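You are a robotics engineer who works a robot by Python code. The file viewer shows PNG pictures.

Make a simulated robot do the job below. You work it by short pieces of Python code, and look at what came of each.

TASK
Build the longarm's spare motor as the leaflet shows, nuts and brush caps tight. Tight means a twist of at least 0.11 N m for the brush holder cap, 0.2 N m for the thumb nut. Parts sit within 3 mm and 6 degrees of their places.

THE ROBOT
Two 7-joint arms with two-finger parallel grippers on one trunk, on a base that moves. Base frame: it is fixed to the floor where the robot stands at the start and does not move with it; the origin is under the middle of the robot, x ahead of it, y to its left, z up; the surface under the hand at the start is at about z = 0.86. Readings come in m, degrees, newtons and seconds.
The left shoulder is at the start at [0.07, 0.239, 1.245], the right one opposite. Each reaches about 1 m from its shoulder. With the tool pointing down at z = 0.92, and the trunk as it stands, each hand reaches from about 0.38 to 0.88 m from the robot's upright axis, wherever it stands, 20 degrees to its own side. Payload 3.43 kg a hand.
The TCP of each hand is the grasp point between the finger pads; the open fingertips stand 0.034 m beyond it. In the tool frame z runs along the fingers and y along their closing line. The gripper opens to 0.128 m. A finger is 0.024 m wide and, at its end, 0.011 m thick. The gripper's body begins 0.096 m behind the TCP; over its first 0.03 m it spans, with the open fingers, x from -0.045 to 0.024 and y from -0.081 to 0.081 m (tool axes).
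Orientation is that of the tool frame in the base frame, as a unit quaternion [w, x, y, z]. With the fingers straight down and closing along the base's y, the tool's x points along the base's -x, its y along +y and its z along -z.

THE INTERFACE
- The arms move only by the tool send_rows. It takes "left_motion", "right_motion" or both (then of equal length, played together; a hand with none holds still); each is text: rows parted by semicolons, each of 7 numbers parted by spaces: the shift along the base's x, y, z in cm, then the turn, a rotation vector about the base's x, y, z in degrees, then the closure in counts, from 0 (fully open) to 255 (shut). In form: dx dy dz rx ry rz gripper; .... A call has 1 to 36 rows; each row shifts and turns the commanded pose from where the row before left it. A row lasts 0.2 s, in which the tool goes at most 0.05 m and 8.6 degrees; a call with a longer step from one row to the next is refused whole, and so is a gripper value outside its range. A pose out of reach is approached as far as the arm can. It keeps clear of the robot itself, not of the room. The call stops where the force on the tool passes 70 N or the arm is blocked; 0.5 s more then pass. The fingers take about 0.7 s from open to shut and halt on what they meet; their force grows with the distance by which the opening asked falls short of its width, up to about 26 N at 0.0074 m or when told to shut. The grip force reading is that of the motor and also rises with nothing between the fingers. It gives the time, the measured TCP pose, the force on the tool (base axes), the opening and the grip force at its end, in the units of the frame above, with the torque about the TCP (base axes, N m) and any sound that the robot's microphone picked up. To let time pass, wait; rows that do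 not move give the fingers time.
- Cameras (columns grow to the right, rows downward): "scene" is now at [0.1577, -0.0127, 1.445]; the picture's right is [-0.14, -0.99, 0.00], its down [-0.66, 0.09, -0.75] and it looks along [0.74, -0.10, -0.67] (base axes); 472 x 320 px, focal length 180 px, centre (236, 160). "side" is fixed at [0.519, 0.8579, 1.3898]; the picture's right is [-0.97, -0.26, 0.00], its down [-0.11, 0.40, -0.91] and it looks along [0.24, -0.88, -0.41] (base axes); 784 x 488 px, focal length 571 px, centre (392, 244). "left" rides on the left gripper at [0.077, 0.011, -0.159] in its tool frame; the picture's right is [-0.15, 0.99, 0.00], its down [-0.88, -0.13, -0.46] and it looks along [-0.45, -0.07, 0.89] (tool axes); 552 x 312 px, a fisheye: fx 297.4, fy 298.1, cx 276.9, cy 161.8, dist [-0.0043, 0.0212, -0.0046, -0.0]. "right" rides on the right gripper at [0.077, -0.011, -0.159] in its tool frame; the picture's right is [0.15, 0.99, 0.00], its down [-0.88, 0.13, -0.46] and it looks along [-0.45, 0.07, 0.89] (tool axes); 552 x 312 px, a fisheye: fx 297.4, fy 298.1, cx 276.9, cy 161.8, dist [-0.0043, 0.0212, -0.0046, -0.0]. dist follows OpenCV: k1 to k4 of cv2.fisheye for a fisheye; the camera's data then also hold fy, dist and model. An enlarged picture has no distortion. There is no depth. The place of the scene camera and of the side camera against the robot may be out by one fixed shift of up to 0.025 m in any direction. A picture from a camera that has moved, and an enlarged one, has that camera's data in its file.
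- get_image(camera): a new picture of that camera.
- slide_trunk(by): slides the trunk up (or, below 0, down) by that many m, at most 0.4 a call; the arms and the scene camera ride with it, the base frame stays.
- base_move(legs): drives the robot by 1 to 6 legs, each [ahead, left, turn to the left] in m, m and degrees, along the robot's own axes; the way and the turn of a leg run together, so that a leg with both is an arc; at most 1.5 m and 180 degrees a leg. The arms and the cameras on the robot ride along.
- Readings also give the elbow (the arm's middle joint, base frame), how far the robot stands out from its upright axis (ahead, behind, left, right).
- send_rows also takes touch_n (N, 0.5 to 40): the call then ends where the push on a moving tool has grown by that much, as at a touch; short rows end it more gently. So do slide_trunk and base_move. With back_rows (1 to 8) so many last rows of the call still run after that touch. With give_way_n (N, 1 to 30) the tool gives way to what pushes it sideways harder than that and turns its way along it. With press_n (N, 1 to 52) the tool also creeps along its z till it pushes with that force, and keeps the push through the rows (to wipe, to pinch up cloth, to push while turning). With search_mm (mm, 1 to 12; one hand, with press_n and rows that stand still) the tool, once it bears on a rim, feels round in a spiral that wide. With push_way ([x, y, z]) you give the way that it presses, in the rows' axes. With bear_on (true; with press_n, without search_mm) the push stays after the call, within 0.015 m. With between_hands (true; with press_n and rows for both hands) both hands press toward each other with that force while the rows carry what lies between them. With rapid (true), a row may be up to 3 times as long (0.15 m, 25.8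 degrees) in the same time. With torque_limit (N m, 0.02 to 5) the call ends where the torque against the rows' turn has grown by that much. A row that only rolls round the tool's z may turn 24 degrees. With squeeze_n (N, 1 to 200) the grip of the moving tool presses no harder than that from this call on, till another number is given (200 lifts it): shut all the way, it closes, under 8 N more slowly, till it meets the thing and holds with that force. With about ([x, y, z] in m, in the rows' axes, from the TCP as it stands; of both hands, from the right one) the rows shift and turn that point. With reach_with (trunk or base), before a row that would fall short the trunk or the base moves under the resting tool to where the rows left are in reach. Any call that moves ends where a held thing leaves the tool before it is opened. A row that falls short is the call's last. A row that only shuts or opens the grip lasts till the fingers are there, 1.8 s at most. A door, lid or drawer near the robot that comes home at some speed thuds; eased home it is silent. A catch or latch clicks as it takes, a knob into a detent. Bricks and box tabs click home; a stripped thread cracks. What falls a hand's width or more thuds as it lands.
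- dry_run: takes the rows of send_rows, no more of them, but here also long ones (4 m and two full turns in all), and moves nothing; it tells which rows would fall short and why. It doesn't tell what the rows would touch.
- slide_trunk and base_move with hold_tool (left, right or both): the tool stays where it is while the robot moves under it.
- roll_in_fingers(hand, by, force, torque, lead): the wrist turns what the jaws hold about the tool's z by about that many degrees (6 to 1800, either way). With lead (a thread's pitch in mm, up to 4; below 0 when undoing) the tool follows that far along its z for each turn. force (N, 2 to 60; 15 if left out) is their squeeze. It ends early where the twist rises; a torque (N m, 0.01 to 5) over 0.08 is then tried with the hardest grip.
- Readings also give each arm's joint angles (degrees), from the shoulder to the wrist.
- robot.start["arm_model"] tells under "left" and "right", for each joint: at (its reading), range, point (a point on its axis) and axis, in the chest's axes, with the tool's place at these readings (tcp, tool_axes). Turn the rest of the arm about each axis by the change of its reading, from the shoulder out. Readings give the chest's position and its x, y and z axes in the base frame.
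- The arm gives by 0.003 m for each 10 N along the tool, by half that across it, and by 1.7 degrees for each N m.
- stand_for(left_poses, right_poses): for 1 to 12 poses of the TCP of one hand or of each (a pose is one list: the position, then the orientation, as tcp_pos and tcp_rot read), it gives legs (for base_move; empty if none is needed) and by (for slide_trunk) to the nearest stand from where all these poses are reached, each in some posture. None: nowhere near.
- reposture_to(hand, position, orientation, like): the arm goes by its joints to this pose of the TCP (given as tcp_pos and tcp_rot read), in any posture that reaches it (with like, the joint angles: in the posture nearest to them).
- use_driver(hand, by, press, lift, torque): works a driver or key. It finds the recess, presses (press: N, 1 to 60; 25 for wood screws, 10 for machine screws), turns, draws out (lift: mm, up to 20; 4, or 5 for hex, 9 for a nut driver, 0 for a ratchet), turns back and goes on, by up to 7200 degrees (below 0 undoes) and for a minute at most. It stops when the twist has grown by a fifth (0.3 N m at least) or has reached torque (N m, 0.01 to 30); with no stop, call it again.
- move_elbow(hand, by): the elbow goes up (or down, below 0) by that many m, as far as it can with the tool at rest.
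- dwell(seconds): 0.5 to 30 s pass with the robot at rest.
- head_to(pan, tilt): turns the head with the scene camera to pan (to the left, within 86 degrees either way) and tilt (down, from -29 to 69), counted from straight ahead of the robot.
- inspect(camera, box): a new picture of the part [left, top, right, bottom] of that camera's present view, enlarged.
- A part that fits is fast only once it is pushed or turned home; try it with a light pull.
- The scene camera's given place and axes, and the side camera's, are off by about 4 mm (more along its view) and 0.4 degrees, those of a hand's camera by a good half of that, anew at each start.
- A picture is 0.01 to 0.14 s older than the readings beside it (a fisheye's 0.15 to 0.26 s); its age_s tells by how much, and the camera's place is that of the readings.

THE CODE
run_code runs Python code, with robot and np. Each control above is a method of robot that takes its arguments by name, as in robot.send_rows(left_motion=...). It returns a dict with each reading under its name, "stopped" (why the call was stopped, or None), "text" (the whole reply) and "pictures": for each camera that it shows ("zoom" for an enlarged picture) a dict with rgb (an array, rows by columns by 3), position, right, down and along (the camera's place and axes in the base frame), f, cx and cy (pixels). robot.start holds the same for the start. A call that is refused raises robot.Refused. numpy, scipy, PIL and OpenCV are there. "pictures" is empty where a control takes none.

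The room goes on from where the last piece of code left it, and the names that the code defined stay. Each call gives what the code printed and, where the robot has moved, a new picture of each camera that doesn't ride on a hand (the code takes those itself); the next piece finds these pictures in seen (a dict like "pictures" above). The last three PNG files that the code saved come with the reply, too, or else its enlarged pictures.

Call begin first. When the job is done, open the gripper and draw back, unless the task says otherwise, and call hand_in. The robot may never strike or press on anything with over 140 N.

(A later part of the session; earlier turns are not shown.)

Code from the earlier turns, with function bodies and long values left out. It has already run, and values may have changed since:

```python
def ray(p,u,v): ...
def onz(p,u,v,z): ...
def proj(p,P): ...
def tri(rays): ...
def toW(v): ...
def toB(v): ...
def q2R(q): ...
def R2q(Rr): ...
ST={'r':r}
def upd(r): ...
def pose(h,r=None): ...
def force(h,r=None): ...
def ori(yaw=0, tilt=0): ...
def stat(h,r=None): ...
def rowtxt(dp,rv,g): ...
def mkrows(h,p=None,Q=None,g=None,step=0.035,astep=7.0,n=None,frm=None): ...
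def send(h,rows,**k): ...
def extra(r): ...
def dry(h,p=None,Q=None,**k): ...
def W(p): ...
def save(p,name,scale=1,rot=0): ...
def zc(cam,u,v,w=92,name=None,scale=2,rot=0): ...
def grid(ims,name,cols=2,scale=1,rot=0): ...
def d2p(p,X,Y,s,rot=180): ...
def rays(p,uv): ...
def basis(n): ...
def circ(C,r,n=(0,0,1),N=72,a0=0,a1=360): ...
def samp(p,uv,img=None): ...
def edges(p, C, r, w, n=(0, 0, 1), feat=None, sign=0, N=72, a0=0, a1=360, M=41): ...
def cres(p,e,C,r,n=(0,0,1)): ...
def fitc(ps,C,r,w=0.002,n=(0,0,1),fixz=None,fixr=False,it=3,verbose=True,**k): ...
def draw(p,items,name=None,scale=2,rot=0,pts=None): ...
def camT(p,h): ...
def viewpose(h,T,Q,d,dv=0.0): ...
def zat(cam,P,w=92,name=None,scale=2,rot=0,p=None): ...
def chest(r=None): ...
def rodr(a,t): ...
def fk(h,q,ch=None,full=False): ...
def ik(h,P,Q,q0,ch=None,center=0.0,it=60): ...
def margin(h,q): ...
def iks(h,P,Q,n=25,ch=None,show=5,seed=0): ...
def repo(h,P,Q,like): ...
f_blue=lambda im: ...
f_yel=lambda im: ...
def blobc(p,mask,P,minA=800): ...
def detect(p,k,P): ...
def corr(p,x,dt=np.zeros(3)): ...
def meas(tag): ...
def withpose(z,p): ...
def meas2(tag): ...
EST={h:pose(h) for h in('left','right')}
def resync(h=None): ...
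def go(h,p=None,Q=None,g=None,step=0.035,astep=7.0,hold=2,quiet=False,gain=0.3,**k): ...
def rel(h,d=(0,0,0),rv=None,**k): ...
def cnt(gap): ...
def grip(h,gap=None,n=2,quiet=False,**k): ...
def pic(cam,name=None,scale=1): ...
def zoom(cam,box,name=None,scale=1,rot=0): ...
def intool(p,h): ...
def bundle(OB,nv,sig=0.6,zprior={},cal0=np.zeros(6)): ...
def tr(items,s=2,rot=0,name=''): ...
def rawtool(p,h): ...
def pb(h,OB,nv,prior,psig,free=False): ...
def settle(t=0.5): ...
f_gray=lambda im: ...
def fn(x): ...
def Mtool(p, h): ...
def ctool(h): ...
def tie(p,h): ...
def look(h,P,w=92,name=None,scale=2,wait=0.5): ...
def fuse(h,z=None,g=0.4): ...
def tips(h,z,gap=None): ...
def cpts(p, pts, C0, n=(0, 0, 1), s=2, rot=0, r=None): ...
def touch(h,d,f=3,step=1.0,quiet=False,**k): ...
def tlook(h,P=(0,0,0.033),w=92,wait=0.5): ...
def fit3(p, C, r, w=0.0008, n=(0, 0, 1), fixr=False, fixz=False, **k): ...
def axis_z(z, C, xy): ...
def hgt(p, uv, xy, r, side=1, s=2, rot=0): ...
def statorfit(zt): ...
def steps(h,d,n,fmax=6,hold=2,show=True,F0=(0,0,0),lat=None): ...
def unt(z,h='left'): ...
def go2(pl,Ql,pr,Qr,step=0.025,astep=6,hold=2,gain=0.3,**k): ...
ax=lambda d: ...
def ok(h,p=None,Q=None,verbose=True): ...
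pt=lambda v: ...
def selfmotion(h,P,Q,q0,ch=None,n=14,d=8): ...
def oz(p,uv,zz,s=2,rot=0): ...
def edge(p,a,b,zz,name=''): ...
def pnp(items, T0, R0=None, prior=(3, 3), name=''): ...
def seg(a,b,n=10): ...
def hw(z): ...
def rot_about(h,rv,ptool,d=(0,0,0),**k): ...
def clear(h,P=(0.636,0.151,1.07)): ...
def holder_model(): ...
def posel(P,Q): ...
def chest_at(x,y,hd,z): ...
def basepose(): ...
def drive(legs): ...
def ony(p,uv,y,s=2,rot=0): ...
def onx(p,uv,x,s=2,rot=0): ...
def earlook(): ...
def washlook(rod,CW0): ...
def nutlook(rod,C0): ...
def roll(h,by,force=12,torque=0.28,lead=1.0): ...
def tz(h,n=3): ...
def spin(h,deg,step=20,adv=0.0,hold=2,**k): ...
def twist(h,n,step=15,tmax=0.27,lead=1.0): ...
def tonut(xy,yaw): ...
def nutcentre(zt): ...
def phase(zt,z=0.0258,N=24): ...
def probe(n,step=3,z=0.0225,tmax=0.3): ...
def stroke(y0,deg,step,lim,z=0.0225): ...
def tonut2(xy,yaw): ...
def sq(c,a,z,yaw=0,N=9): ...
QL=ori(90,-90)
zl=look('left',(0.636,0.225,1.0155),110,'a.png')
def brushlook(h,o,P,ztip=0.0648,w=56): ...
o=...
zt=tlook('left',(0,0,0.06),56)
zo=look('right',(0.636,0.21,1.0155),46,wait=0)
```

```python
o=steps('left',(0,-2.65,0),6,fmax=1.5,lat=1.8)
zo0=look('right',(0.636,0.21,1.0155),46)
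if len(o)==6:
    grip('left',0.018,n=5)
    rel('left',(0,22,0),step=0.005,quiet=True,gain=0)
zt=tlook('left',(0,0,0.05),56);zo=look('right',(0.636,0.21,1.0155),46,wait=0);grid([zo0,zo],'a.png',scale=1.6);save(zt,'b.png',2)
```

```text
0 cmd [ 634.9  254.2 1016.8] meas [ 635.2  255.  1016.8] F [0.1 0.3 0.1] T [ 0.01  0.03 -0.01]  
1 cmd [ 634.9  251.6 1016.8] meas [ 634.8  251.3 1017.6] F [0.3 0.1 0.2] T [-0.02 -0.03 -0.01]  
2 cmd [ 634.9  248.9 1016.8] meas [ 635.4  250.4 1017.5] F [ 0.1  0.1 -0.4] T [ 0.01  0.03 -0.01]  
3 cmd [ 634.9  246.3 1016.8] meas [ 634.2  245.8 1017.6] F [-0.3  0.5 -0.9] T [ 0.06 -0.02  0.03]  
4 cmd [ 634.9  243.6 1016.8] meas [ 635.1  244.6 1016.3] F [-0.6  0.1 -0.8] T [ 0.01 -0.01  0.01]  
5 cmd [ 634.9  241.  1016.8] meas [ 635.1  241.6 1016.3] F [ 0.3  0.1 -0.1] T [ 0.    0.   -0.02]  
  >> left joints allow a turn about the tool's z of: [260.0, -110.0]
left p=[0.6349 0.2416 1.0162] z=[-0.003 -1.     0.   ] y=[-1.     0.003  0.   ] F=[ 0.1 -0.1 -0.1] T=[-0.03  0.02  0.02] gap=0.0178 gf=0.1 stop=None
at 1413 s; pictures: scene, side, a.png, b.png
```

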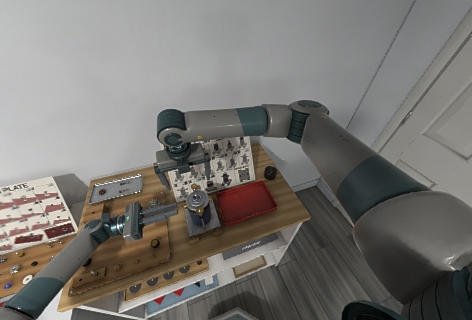

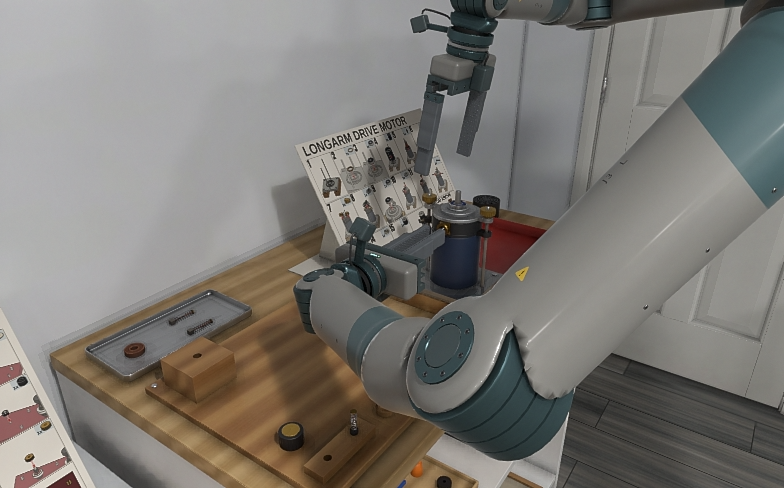

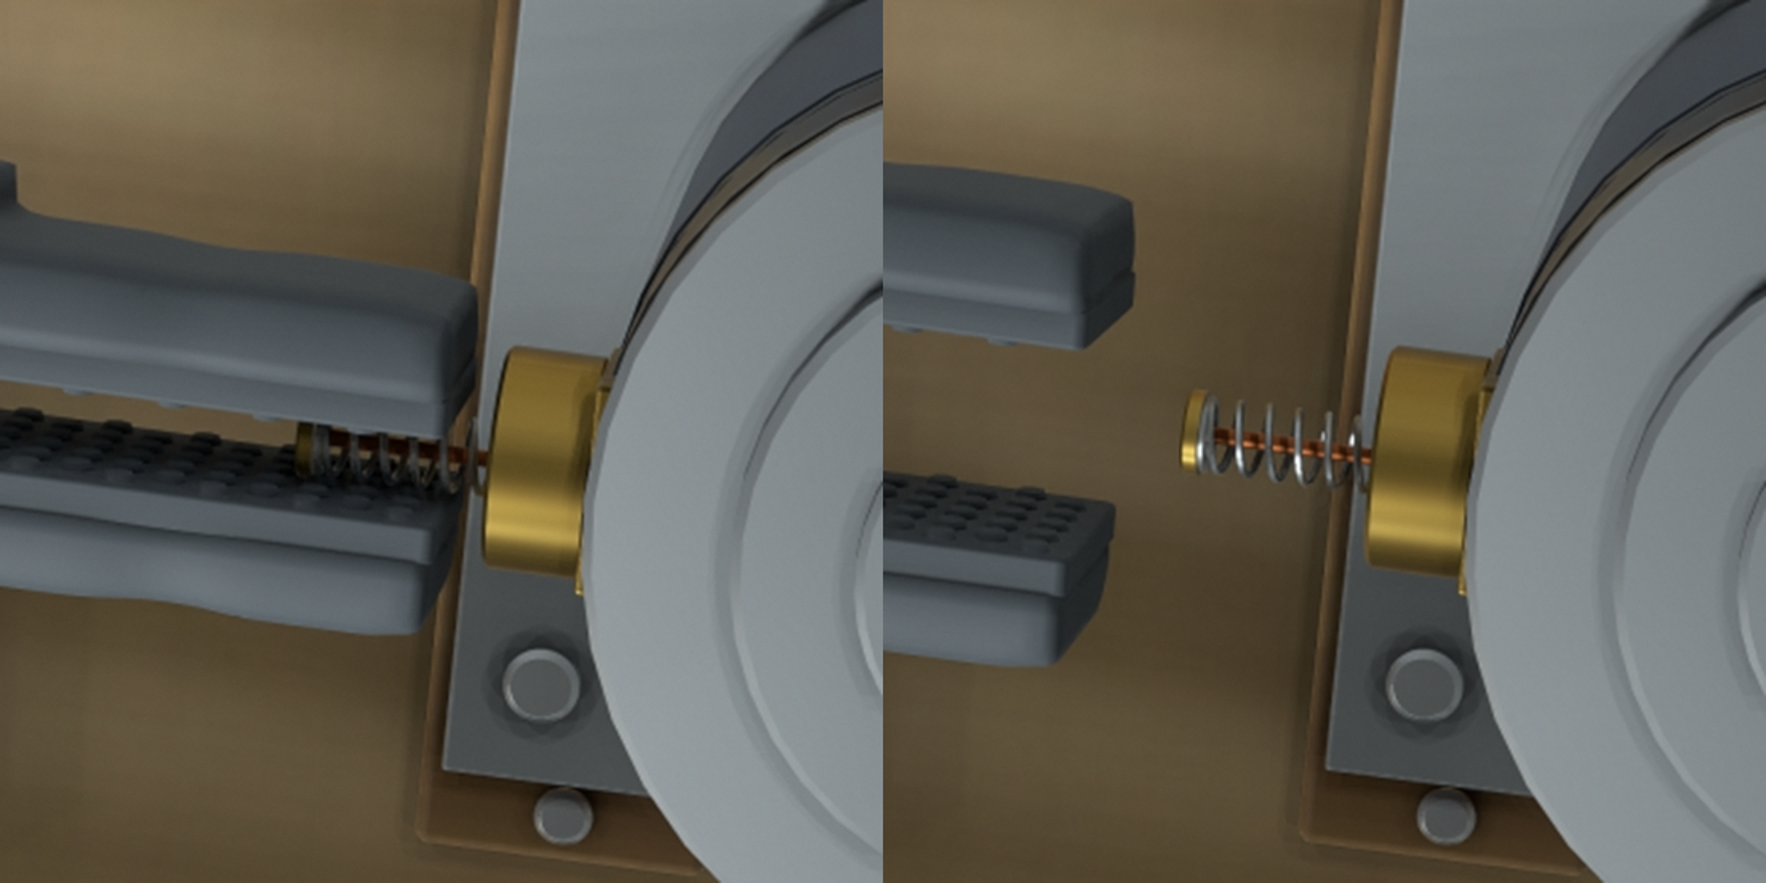

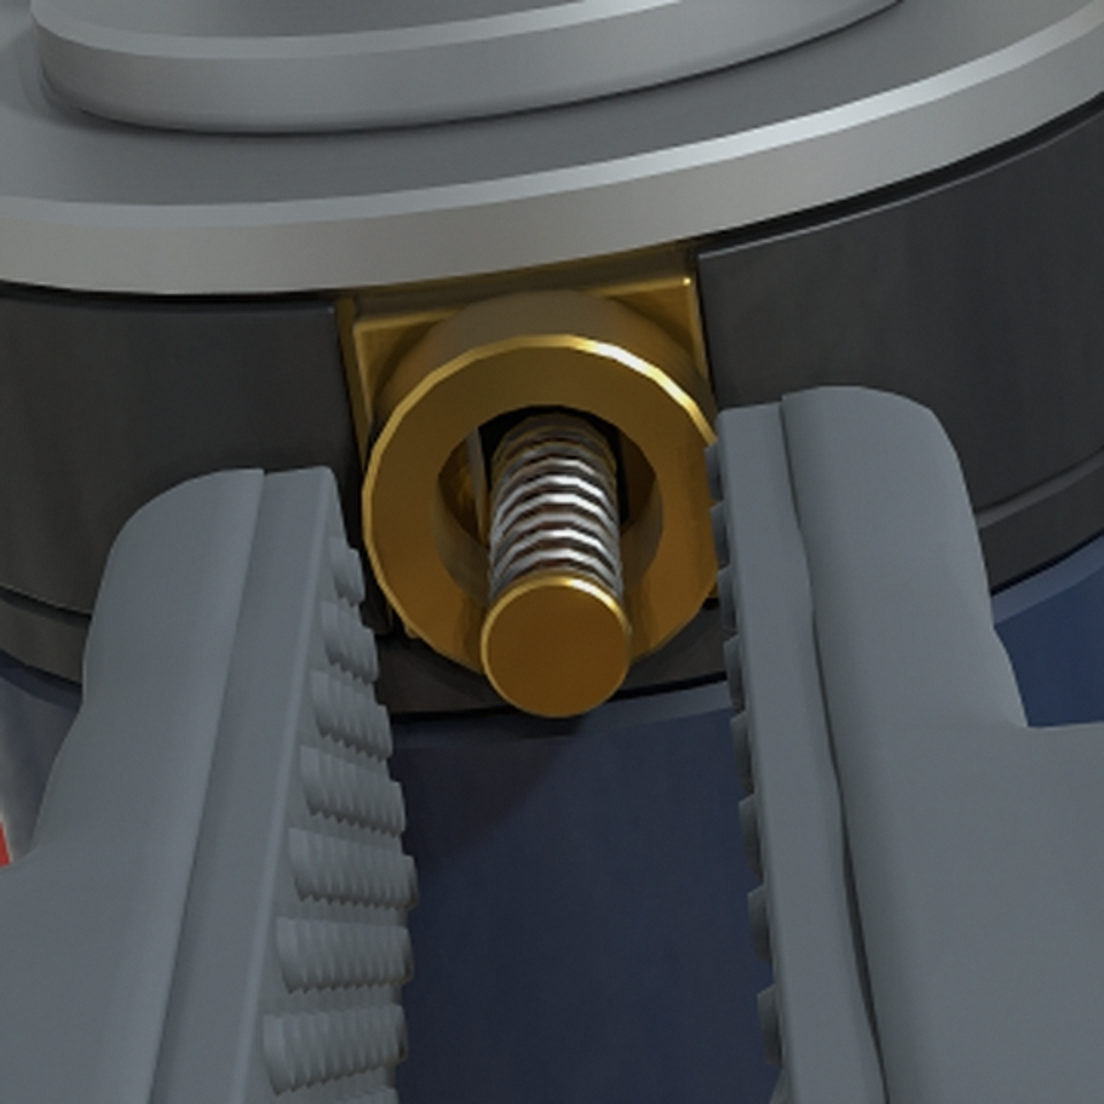

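```python
grip('left',0.001,n=5)
o=steps('left',(0,-3,0),5,fmax=1.5,lat=2)
if len(o)==5: o=steps('left',(0,-1.0,0),7,fmax=2.0,lat=2)
zo0=look('right',(0.636,0.21,1.0155),46)
rel('left',(0,25,0),step=0.006,quiet=True,gain=0)
zt=tlook('left',(0,0,0.06),56);zo=look('right',(0.636,0.21,1.0155),46,wait=0);grid([zo0,zo],'a.png',scale=1.6);save(zt,'b.png',2)
```

```text
>> left joints allow a turn about the tool's z of: [260.0, -110.0]
left p=[0.6348 0.2621 1.0173] z=[-0.004 -1.     0.002] y=[-1.     0.004  0.003] F=[ 0.1 -0.1 -0. ] T=[ 0.03 -0.01 -0.03] gap=0.0 gf=9.4 stop=None
0 cmd [ 634.9  260.  1016.8] meas [ 635.   259.7 1017.4] F [ 0.5  0.5 -0.2] T [ 0.02 -0.02 -0.01]  
1 cmd [ 634.9  257.  1016.8] meas [ 635.4  256.3 1016.6] F [-0.2  0.2 -0. ] T [-0.01 -0.03  0.  ]  
2 cmd [ 634.9  254.  1016.8] meas [ 636.3  253.5 1015.6] F [-0.3 -0.5  0.2] T [-0.    0.01  0.  ]  
3 cmd [ 634.9  251.  1016.8] meas [ 634.9  250.3 1015.3] F [-0.1 -0.5  0.4] T [ 0.   -0.01 -0.02]  
4 cmd [ 634.9  248.  1016.8] meas [ 635.3  247.6 1016.4] F [-0.1  0.2  0.4] T [-0.02  0.02  0.02]  
0 cmd [ 634.9  247.  1016.8] meas [ 635.5  247.6 1016.2] F [ 0.3  0.4 -0. ] T [-0.02  0.02  0.  ]  
1 cmd [ 634.9  246.  1016.8] meas [ 634.7  246.3 1015.5] F [ 0.  -0.3  0.1] T [0.02 0.02 0.02]  
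2 cmd [ 634.9  245.  1016.8] meas [ 636.1  245.6 1016.8] F [-0.5  0.3  0. ] T [-0.04  0.01 -0.02]  
3 cmd [ 634.9  244.  1016.8] meas [ 635.   244.5 1017.6] F [-0.   0.5 -0.1] T [ 0.02 -0.   -0.02]  
4 cmd [ 634.9  243.  1016.8] meas [ 635.2  243.4 1016.6] F [-0.5  1.2  0.3] T [-0.03 -0.01 -0.01]  
5 cmd [ 634.9  242.  1016.8] meas [ 634.7  243.2 1016.6] F [-0.6  3.2  0.6] T [-0.03 -0.01 -0.01]
at 1425 s; pictures: scene, side, a.png, b.png
```

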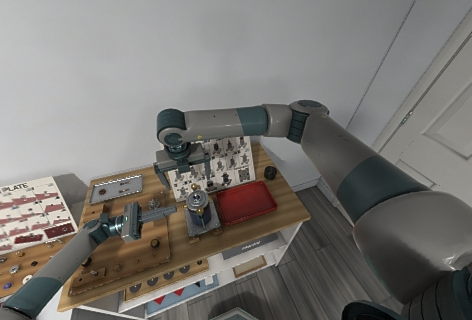

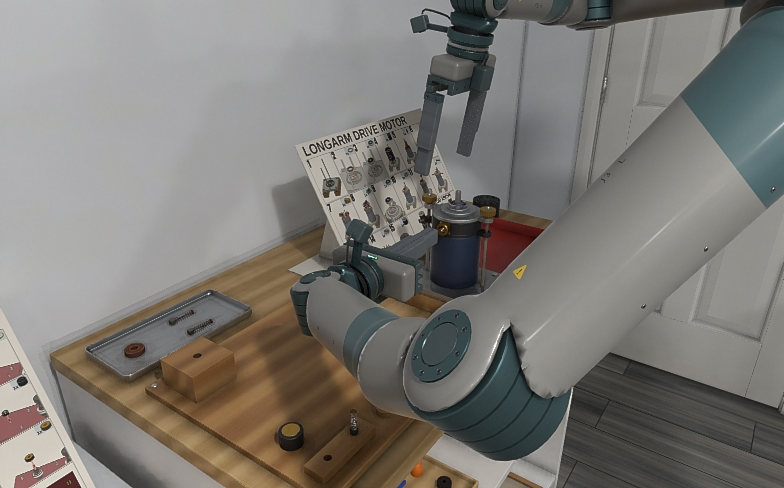

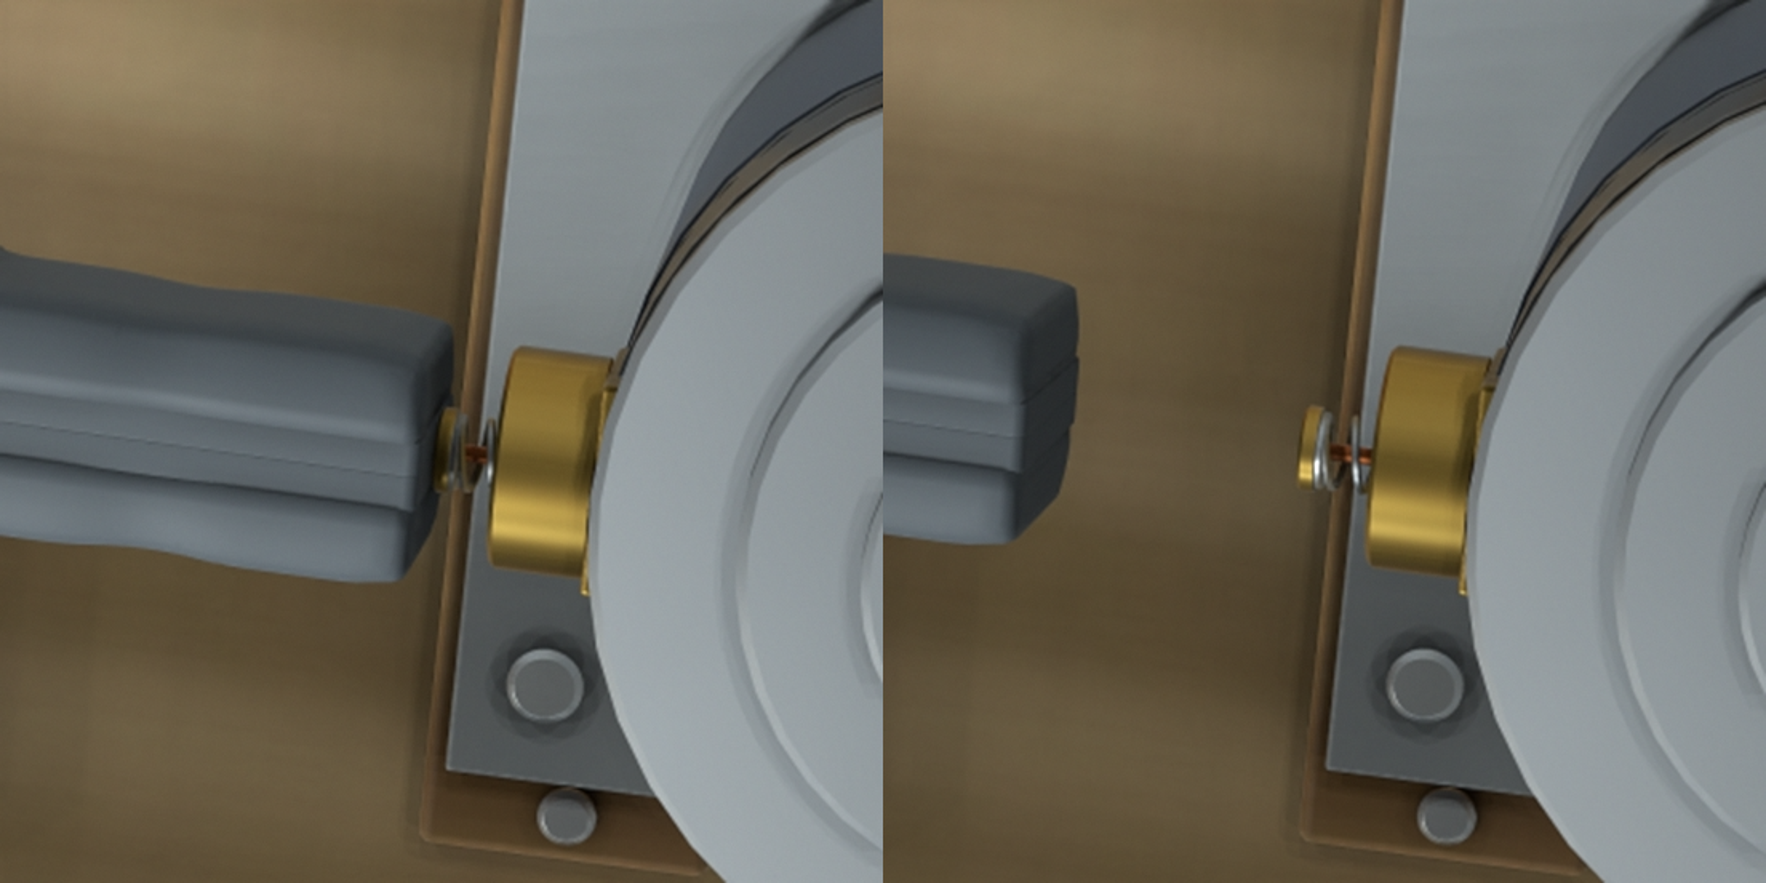

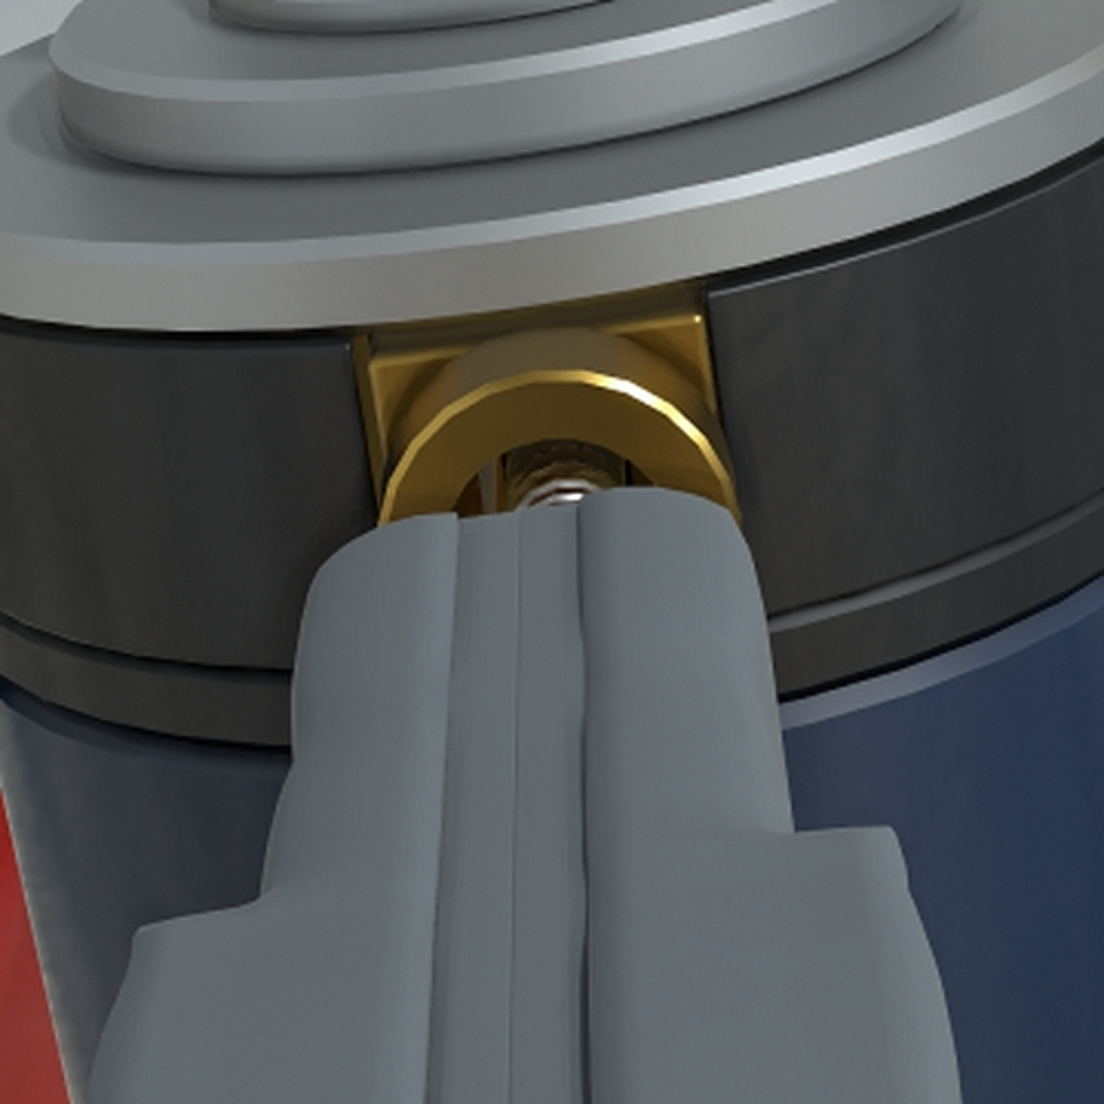

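```python
for P,Q in (((0.636,0.36,1.05),ori(90,-80)),((0.62,0.43,1.12),ori(80,-50)),((0.56,0.50,1.18),ori(45,-15)),((0.47,0.55,1.22),ori(0,0))):
    if not ok('left',P,Q): break
    r=go('left',P,Q,step=0.03,astep=7,quiet=True,g=cnt(0.04))
stat('left');clear('left')
q0=ST['r']['right_joint angles']
for hd,yy,zc in ((0,0.19,1.44),(15,0.19,1.44),(25,0.19,1.44),(25,0.19,1.36),(35,0.19,1.40),(0,0.40,1.40)):
    ch=chest_at(0.071,yy,hd,zc)
    for yaw in (180,270):
        q,e=ik('right',np.array([0.55,0.55,0.9375]),ori(yaw),[75,0,-85,80,-95,85,80 if yaw==180 else -10],ch,center=0.3,it=90)
        print(hd,yy,zc,yaw,q.round(0),round(e,4),'margin',margin('right',q).min().round(0),'elbow',fk('right',q,ch,True)[2][3].round(2))
```

```text
left p=[0.4701 0.5497 1.2228] z=[ 0.004 -0.001 -1.   ] y=[-0.001  1.    -0.001] F=[-0.4 -0.2  0.2] T=[-0.   -0.02 -0.01] gap=0.04 gf=0.0 stop=None
left q [70.4, 73.6, -62.9, 138.5, 92.2, -99.3, 64.1] elbow [0.29  0.833 1.404] link distances [0.677 0.584]
0 0.19 1.44 180 [  60.  -23.  -98.   39. -113.   78.   78.] 0.2448 margin 0.0 elbow [0.47 0.14 1.25]
0 0.19 1.44 270 [  60.  -23.  -98.   39. -113.   77.  -12.] 0.2446 margin 0.0 elbow [0.47 0.14 1.25]
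15 0.19 1.44 180 [  66.  -19. -101.   49. -105.   74.   87.] 0.0 margin 4.0 elbow [0.5  0.23 1.28]
15 0.19 1.44 270 [  67.  -19. -102.   49. -104.   73.   -3.] 0.0 margin 4.0 elbow [0.5  0.23 1.28]
25 0.19 1.44 180 [  68.   -5. -101.   63. -106.   73.   98.] 0.0 margin 18.0 elbow [0.56 0.23 1.28]
25 0.19 1.44 270 [  69.   -6. -102.   63. -104.   72.    8.] 0.0 margin 17.0 elbow [0.56 0.23 1.28]
25 0.19 1.36 180 [  77.   -3. -102.   72.  -99.   76.  103.] 0.0 margin 20.0 elbow [0.59 0.23 1.26]
25 0.19 1.36 270 [  78.   -4. -103.   72.  -98.   75.   13.] 0.0 margin 19.0 elbow [0.59 0.23 1.26]
35 0.19 1.4 180 [  73.    9. -100.   79. -105.   75.  109.] 0.0 margin 32.0 elbow [0.62 0.23 1.27]
35 0.19 1.4 270 [  74.    9. -102.   79. -103.   73.   19.] 0.0 margin 32.0 elbow [0.63 0.24 1.28]
0 0.4 1.4 180 [  72.   -5. -104.   85. -107.   76.   94.] 0.0 margin 18.0 elbow [0.54 0.22 1.26]
0 0.4 1.4 270 [  73.   -5. -106.   85. -106.   75.    5.] 0.0 margin 18.0 elbow [0.54 0.23 1.27]
at 1433 s; pictures: scene, side
```

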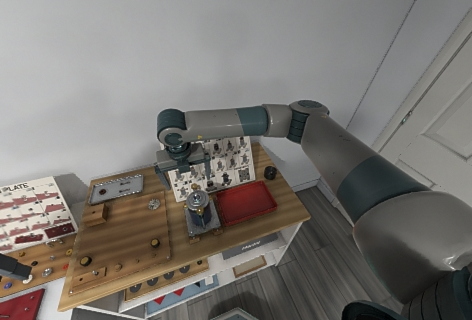

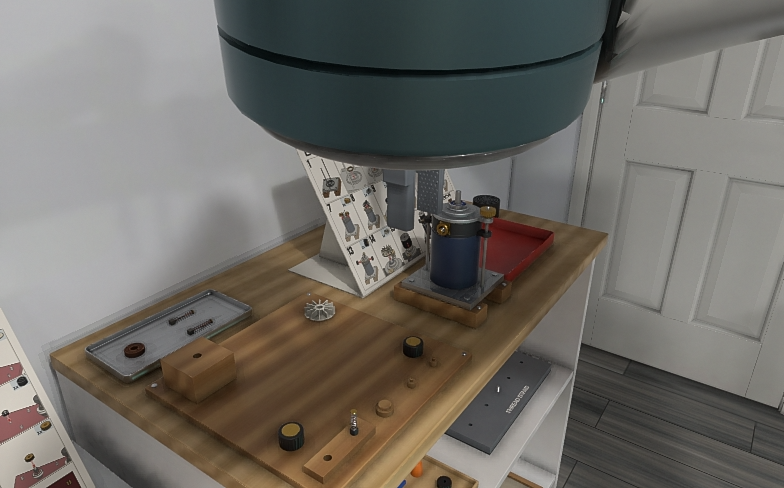

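```python
r=upd(robot.move_elbow(hand='left',by=-0.2));resync('left');clear('left');stat('left')
r=upd(robot.head_to(pan=80,tilt=25));s=pic('scene')
draw(s,[np.array([[0.194,0.984,1.39]]),np.array([[0.3,1.2,0.5]])],'a.png',scale=3);
print(ST['r']['stands out'])
```

```text
left q [45.8, 65.4, -31.3, 138.4, 91.0, -113.7, 64.5] elbow [0.304 0.813 1.323] link distances [0.675 0.584]
left p=[0.4707 0.5497 1.2226] z=[ 0.001 -0.004 -1.   ] y=[-0.005  1.    -0.004] F=[-0.5  0.3  0.7] T=[ 0.   -0.01  0.01] gap=0.04 gf=0.0 stop=None
[0.652, 0.299, 0.707, 0.421]
at 1437 s; pictures: scene, side, a.png
```

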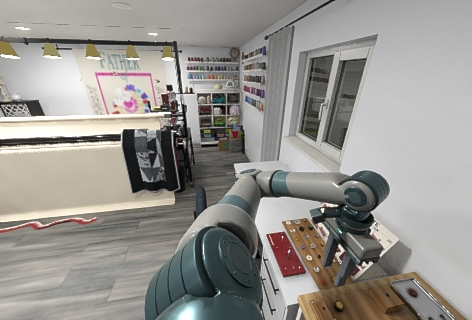

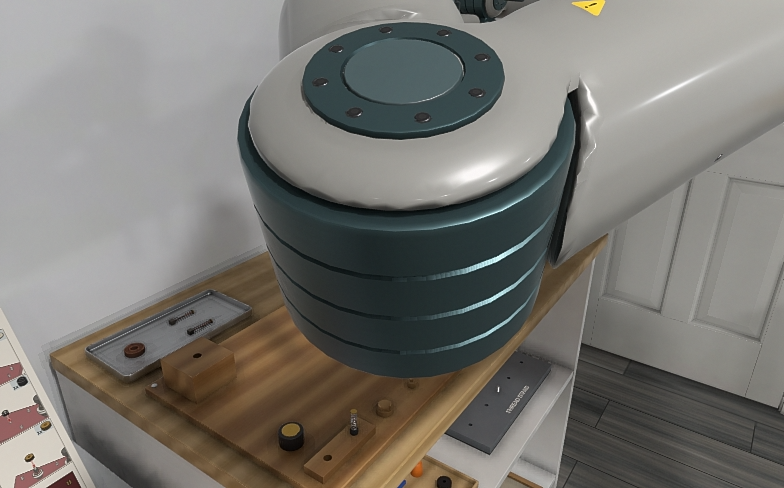

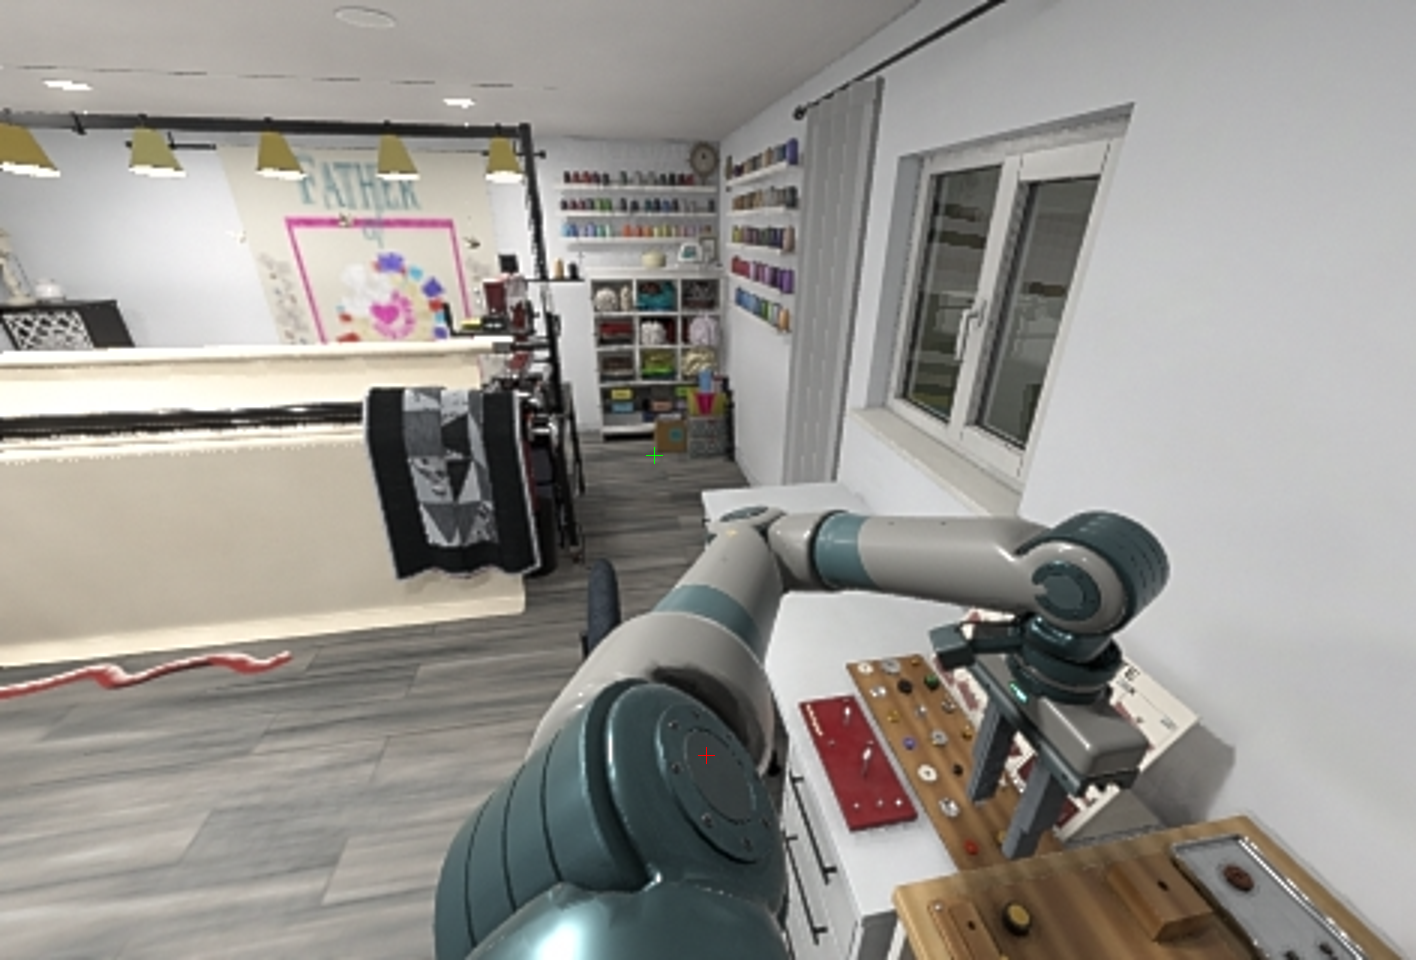

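```python
stat('left');stat('right');print(basepose())
```

```text
left p=[0.4706 0.5496 1.2226] z=[ 0.    -0.002 -1.   ] y=[-0.005  1.    -0.002] F=[-0.   0.4  0.6] T=[-0.    0.04  0.01] gap=0.04 gf=0.0 stop=None
right p=[0.6549 0.1635 1.1505] z=[ 0.174  0.002 -0.985] y=[ 0.002 -1.    -0.002] F=[0.6 1.1 0.2] T=[ 0.    0.   -0.02] gap=0.1277 gf=0.2 stop=None
[ 0.071   0.1921 -0.2   ]
at 1437 s; pictures: none, as the robot has not moved
```

```python
print(ok('right',[0.60,0.10,1.22],ori(180,0)))
go('right',[0.60,0.10,1.22],ori(180,0),g=cnt(0.04))
r=ST['r']
print({k:v for k,v in r.items() if k not in('pictures','text')})
p=pic('side','side.png')
```

```text
True
  >> right joints allow a turn about the tool's z of: [90.0, -250.0]
right p=[0.6002 0.0998 1.2217] z=[ 0.    -0.002 -1.   ] y=[ 0.001 -1.     0.002] F=[-0.1 -0.3  0.3] T=[0.   0.   0.04] gap=0.0642 gf=0.9 stop=None
     err [ 0.2 -0.2  1.7] [-0.11 -0.02  0.08]
{'stopped': None, 'time': 1438.4, 'left_tcp_pos': [0.6301, 0.3553, 1.2226], 'left_tcp_rot': [0.0, 0.171, 0.985, -0.001], 'left_force': [0.0, 0.4, 0.3], 'left_mean force': [-0.02, -0.21, -0.01], 'left_torque': [-0.04, 0.02, 0.03], 'left_finger_gap': 0.04, 'left_grasp_force': 0.1, 'left_joint angles': [45.8, 65.4, -31.3, 138.4, 91.0, -113.7, 64.5], 'left_elbow': [0.5609, 0.6599, 1.3221], 'right_tcp_pos': [0.5981, -0.1115, 1.2217], 'right_tcp_rot': [0.001, 0.985, -0.173, 0.0], 'right_force': [-0.2, -0.4, 0.1], 'right_mean force': [-0.22, -0.23, 0.26], 'right_torque': [0.0, 0.0, 0.04], 'right_finger_gap': 0.0642, 'right_grasp_force': 0.9, 'right_joint angles': [84.5, 28.9, -79.5, 113.9, -91.4, 99.1, 84.3], 'right_elbow': [0.4186, -0.3988, 1.4068], "right joints allow a turn about the tool's z of": [90.0, -250.0], 'trunk travel left (down, up)': [-0.919, 0.021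], 'robot x, y, heading': [0.1324, 0.1562, -20.2], 'stands out': [0.63, 0.299, 0.707, 0.488], 'chest position': [0.1385, 0.1549, 1.4381], 'chest axes': [[0.9385, -0.3452, -0.0036], [0.3452, 0.9385, -0.001], [0.0037, -0.0003, 1.0]], 'head pan, tilt': [80.1, 25.1]}
at 1438 s; pictures: scene, side, side.png
```

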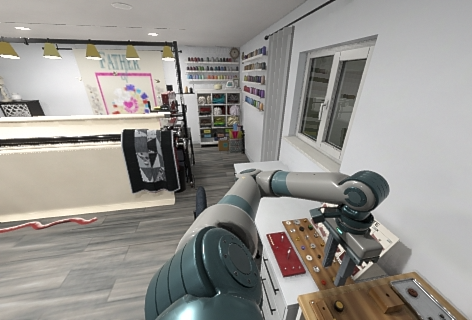

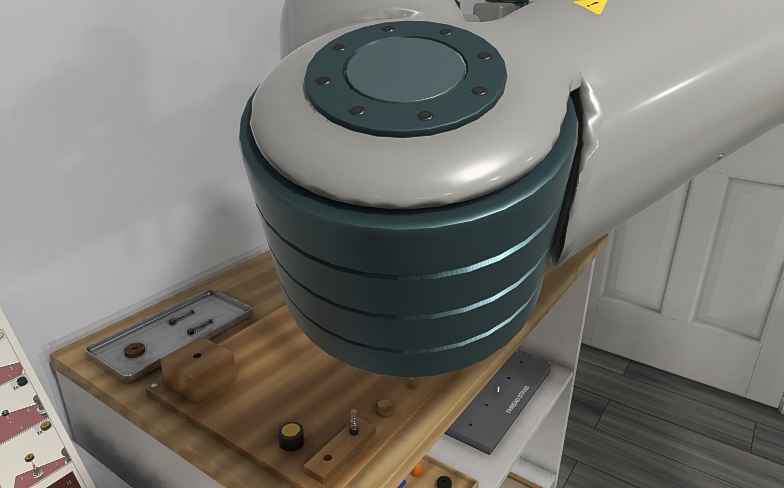

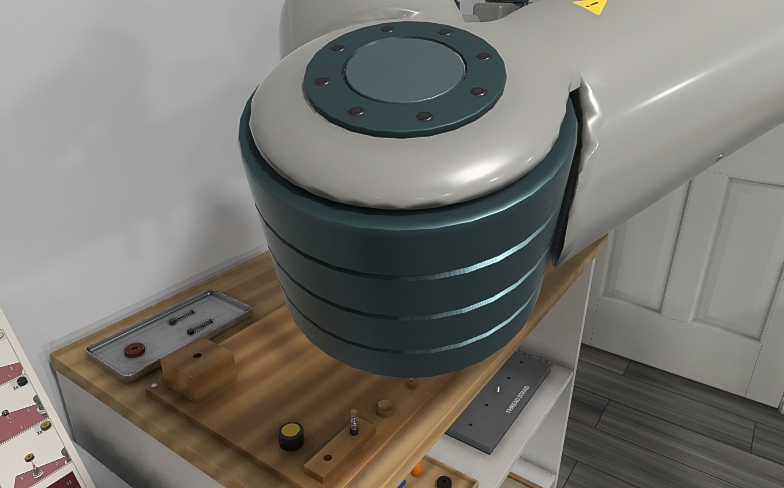

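```python
print({k:v for k,v in robot.start.items() if k not in('pictures','text','arm_model')})
print(robot.start['text'][:1500])
r=robot.head_to(pan=-20,tilt=69)
p=pic('scene','scene.png',2)
```

```text
{'stopped': None, 'time': 0.0, 'left_tcp_pos': [0.4189, 0.3131, 1.219], 'left_tcp_rot': [0.0, -0.001, 1.0, -0.002], 'left_force': [-0.3, 0.4, -1.4], 'left_torque': [0.02, 0.0, 0.01], 'left_finger_gap': 0.1284, 'left_grasp_force': 0.0, 'left_joint angles': [-16.3, 131.7, 32.9, 126.6, 128.5, -74.9, 49.7], 'left_elbow': [0.181, 0.5493, 1.5247], 'right_tcp_pos': [0.5169, -0.0788, 1.2638], 'right_tcp_rot': [-0.001, 0.0, 1.0, -0.001], 'right_force': [-0.6, -0.4, 0.5], 'right_torque': [-0.02, -0.01, 0.0], 'right_finger_gap': 0.128, 'right_grasp_force': 0.0, 'right_joint angles': [102.9, 22.8, -65.7, 102.5, -70.5, 115.1, -93.4], 'right_elbow': [0.4633, -0.3775, 1.351], 'trunk travel left (down, up)': [-0.725, 0.215], 'robot x, y, heading': [0.0012, -0.0025, 0.1], 'stands out': [0.572, 0.299, 0.634, 0.453], 'chest position': [0.0041, 0.0005, 1.2446], 'chest axes': [[1.0, 0.0, -0.0035], [0.0, 1.0, -0.0009], [0.0035, 0.0009, 1.0]], 'head pan, tilt': [-7.8, 41.5]}
time: 0.0
left_tcp_pos: [0.4189, 0.3131, 1.219]
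left_tcp_rot: [0.0, -0.001, 1.0, -0.002]
left_force: [-0.3, 0.4, -1.4]
left_torque: [0.02, 0.0, 0.01]
left_finger_gap: 0.1284
left_grasp_force: 0.0
left_joint angles: [-16.3, 131.7, 32.9, 126.6, 128.5, -74.9, 49.7]
left_elbow: [0.181, 0.5493, 1.5247]
right_tcp_pos: [0.5169, -0.0788, 1.2638]
right_tcp_rot: [-0.001, 0.0, 1.0, -0.001]
right_force: [-0.6, -0.4, 0.5]
right_torque: [-0.02, -0.01, 0.0]
right_finger_gap: 0.128
right_grasp_force: 0.0
right_joint angles: [102.9, 22.8, -65.7, 102.5, -70.5, 115.1, -93.4]
right_elbow: [0.4633, -0.3775, 1.351]
trunk travel left (down, up): [-0.725, 0.215]
robot x, y, heading: [0.0012, -0.0025, 0.1]
stands out: [0.572, 0.299, 0.634, 0.453]
chest position: [0.0041, 0.0005, 1.2446]
chest axes: [[1.0, 0.0, -0.0035], [0.0, 1.0, -0.0009], [0.0035, 0.0009, 1.0]]
head pan, tilt: [-7.8, 41.5]
at 1441 s; pictures: scene, side, scene.png
```

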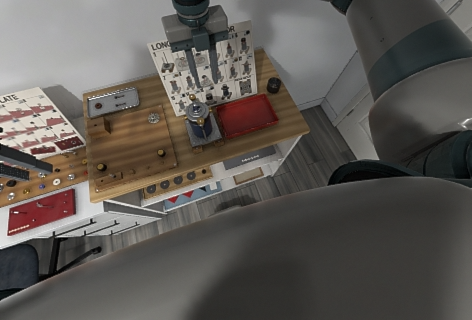

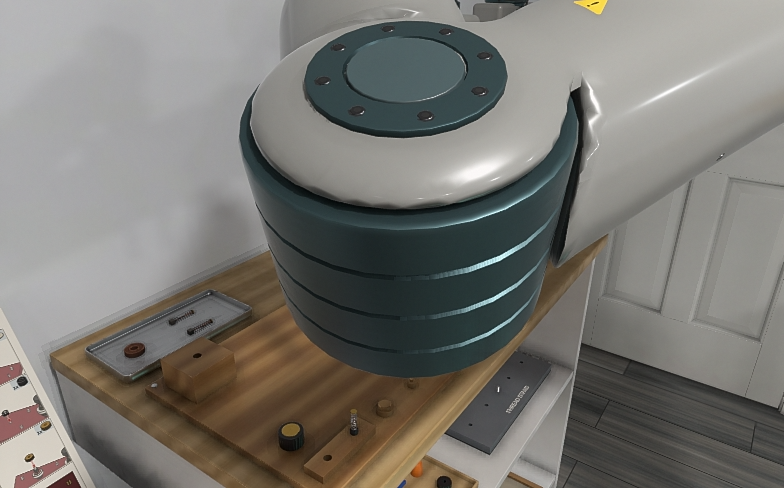

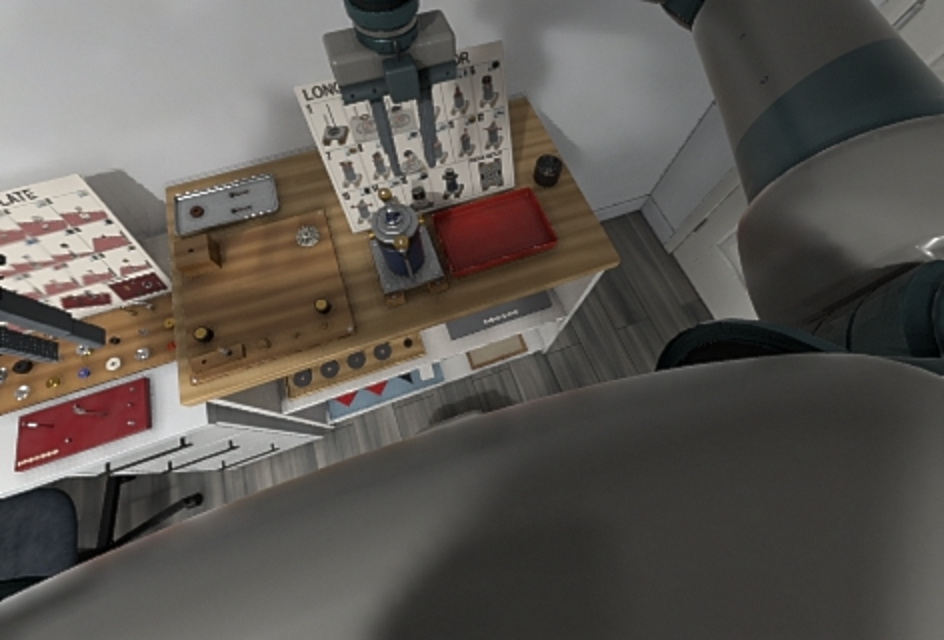

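```python
p=pic('scene')
for uv in [(470,415),(550,350),(332,428),(430,425),(500,410)]:
    print(uv,oz(p,uv,0.0).round(3),oz(p,uv,0.2).round(3))
print(ok('right',[0.50,0.10,1.22],ori(180,20)),ok('right',[0.50,0.10,1.22],ori(180,0)))
go('right',[0.50,0.10,1.22],ori(180,0))
p=pic('right','r.png',2)
```

```text
(470, 415) [0.356 0.114 0.   ] [0.335 0.121 0.2  ]
(550, 350) [ 0.504 -0.333  0.   ] [ 0.464 -0.27   0.2  ]
(332, 428) [0.509 0.685 0.   ] [0.469 0.621 0.2  ]
(430, 425) [0.376 0.289 0.   ] [0.353 0.274 0.2  ]
(500, 410) [ 0.331 -0.016  0.   ] [0.314 0.008 0.2  ]
True True
  >> right joints allow a turn about the tool's z of: [70.0, -270.0]
right p=[0.5016 0.1003 1.2221] z=[ 0.    -0.002 -1.   ] y=[-0.001 -1.     0.002] F=[-1.  -0.4 -0. ] T=[ 0.01  0.03 -0.02] gap=0.0397 gf=0.2 stop=None
     err [1.6 0.3 2.1] [-0.11 -0.02 -0.04]
at 1442 s; pictures: scene, side, r.png
```

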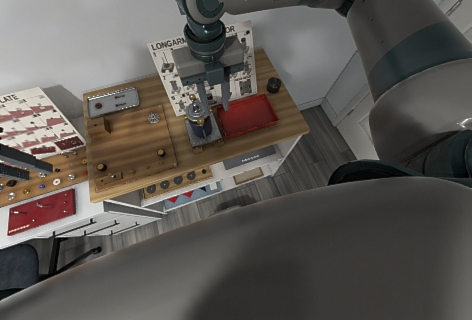

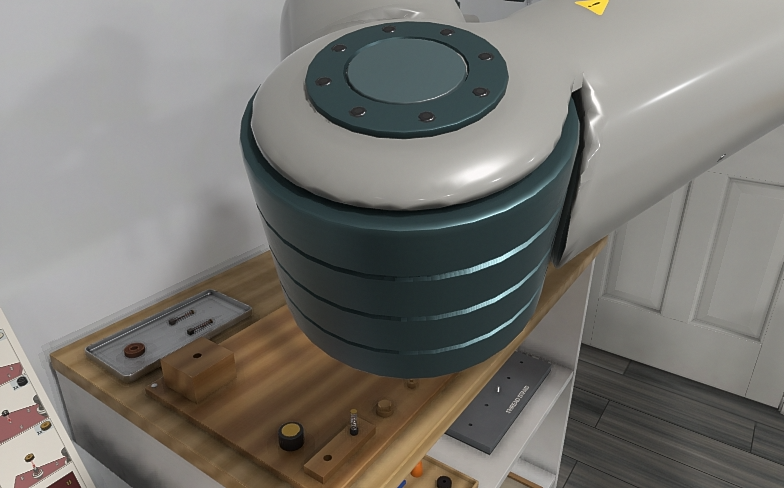

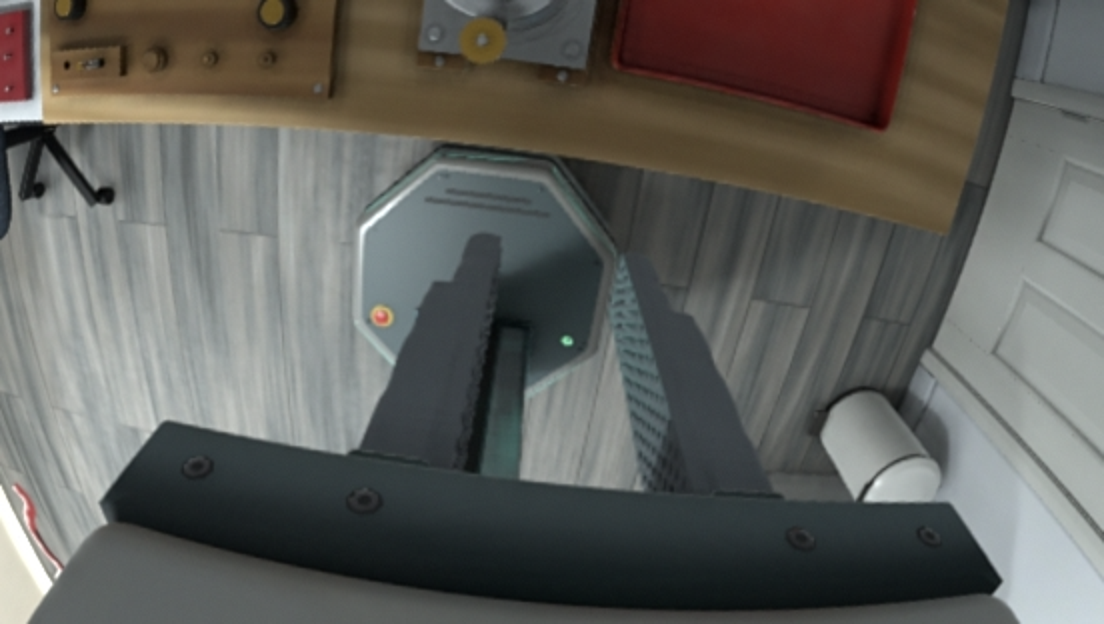

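```python
robot.head_to(pan=-10,tilt=50)
drive([[0,0,32]])
print(basepose())
stat('left');stat('right')
B1=np.array([0.5500,0.5497,0.9176])
for yaw in (180,270):
    print(yaw,ok('right',[0.55,0.55,1.15],ori(yaw)),ok('right',[0.55,0.55,0.9375],ori(yaw)))
```

```text
base [ 0.0708  0.191  31.6   ] None
left p=[0.2217 0.7044 1.2223] z=[ 0.003 -0.001 -1.   ] y=[-0.531  0.847 -0.002] F=[ 0.4 -0.1  0.1] T=[ 0.02 -0.   -0.01] gap=0.04 gf=0.1 stop=None
right p=[0.4848 0.3405 1.2217] z=[-0.002 -0.005 -1.   ] y=[ 0.527 -0.85   0.004] F=[ 0.1 -0.4  0.6] T=[-0.01  0.01  0.01] gap=0.0397 gf=0.1 stop=None
[ 0.0708  0.191  31.6   ]
left p=[0.2217 0.7044 1.2223] z=[ 0.003 -0.001 -1.   ] y=[-0.531  0.847 -0.002] F=[ 0.4 -0.1  0.1] T=[ 0.02 -0.   -0.01] gap=0.04 gf=0.1 stop=None
right p=[0.4848 0.3405 1.2217] z=[-0.002 -0.005 -1.   ] y=[ 0.527 -0.85   0.004] F=[ 0.1 -0.4  0.6] T=[-0.01  0.01  0.01] gap=0.0397 gf=0.1 stop=None
180 True True
270 True True
at 1445 s; pictures: scene, side
```

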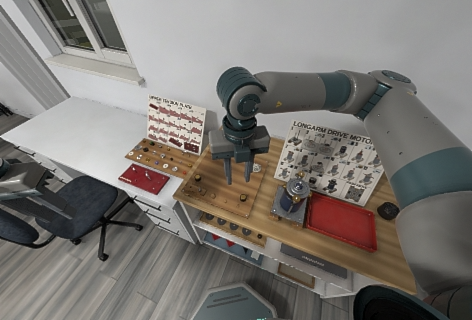

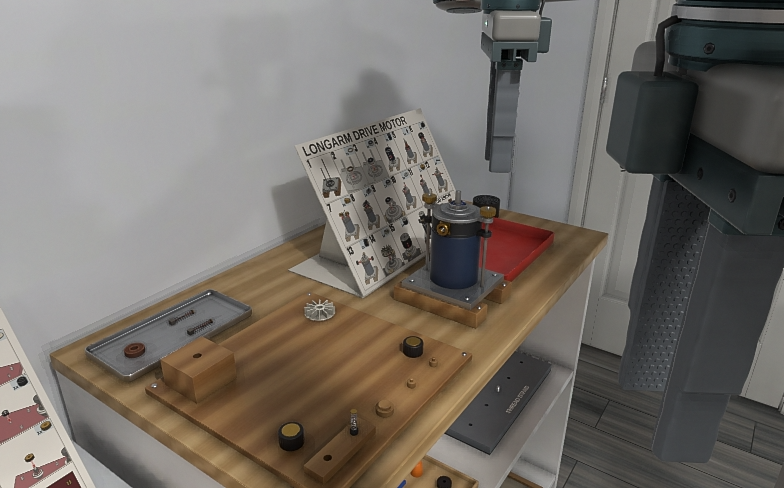

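```python
resync()
go('right',[0.55,0.55,1.15],ori(180),g=cnt(0.02))
print(ST['r']['right_joint angles'],ST['r']['right_elbow'])
go('right',[0.55,0.55,0.99],ori(180))
print(ST['r']['right_joint angles'],ST['r']['right_elbow']); clear('right')
z=look('right',B1,w=92,name='z.png')
```

```text
>> right joints allow a turn about the tool's z of: [70.0, -280.0]
right p=[0.553  0.5489 1.1493] z=[ 0.002  0.002 -1.   ] y=[-0.003 -1.    -0.002] F=[ 0.4  0.6 -0.1] T=[ 0.02 -0.02  0.03] gap=0.0198 gf=0.1 stop=None
     err [ 3.  -1.1 -0.7] [ 0.13 -0.09 -0.15]
[79.7, 8.8, -83.1, 88.3, -100.7, 94.8, 110.3] [0.6708, -0.0131, 1.3653]
  >> right joints allow a turn about the tool's z of: [70.0, -280.0]
right p=[0.5504 0.5513 0.9873] z=[ 0.002  0.002 -1.   ] y=[-0.001 -1.    -0.002] F=[ 0.7  0.4 -0.5] T=[ 0.04  0.01 -0.02] gap=0.0198 gf=0.0 stop=None
     err [ 0.4  1.3 -2.7] [ 0.13 -0.09 -0.04]
[68.0, 7.0, -90.2, 79.4, -111.3, 83.1, 105.5] [0.6443, -0.0031, 1.2772]
right q [68.0, 7.0, -90.2, 79.4, -111.3, 83.1, 105.5] elbow [0.608 0.217 1.277] link distances [0.219 0.219]
at 1450 s; pictures: scene, side, z.png
```

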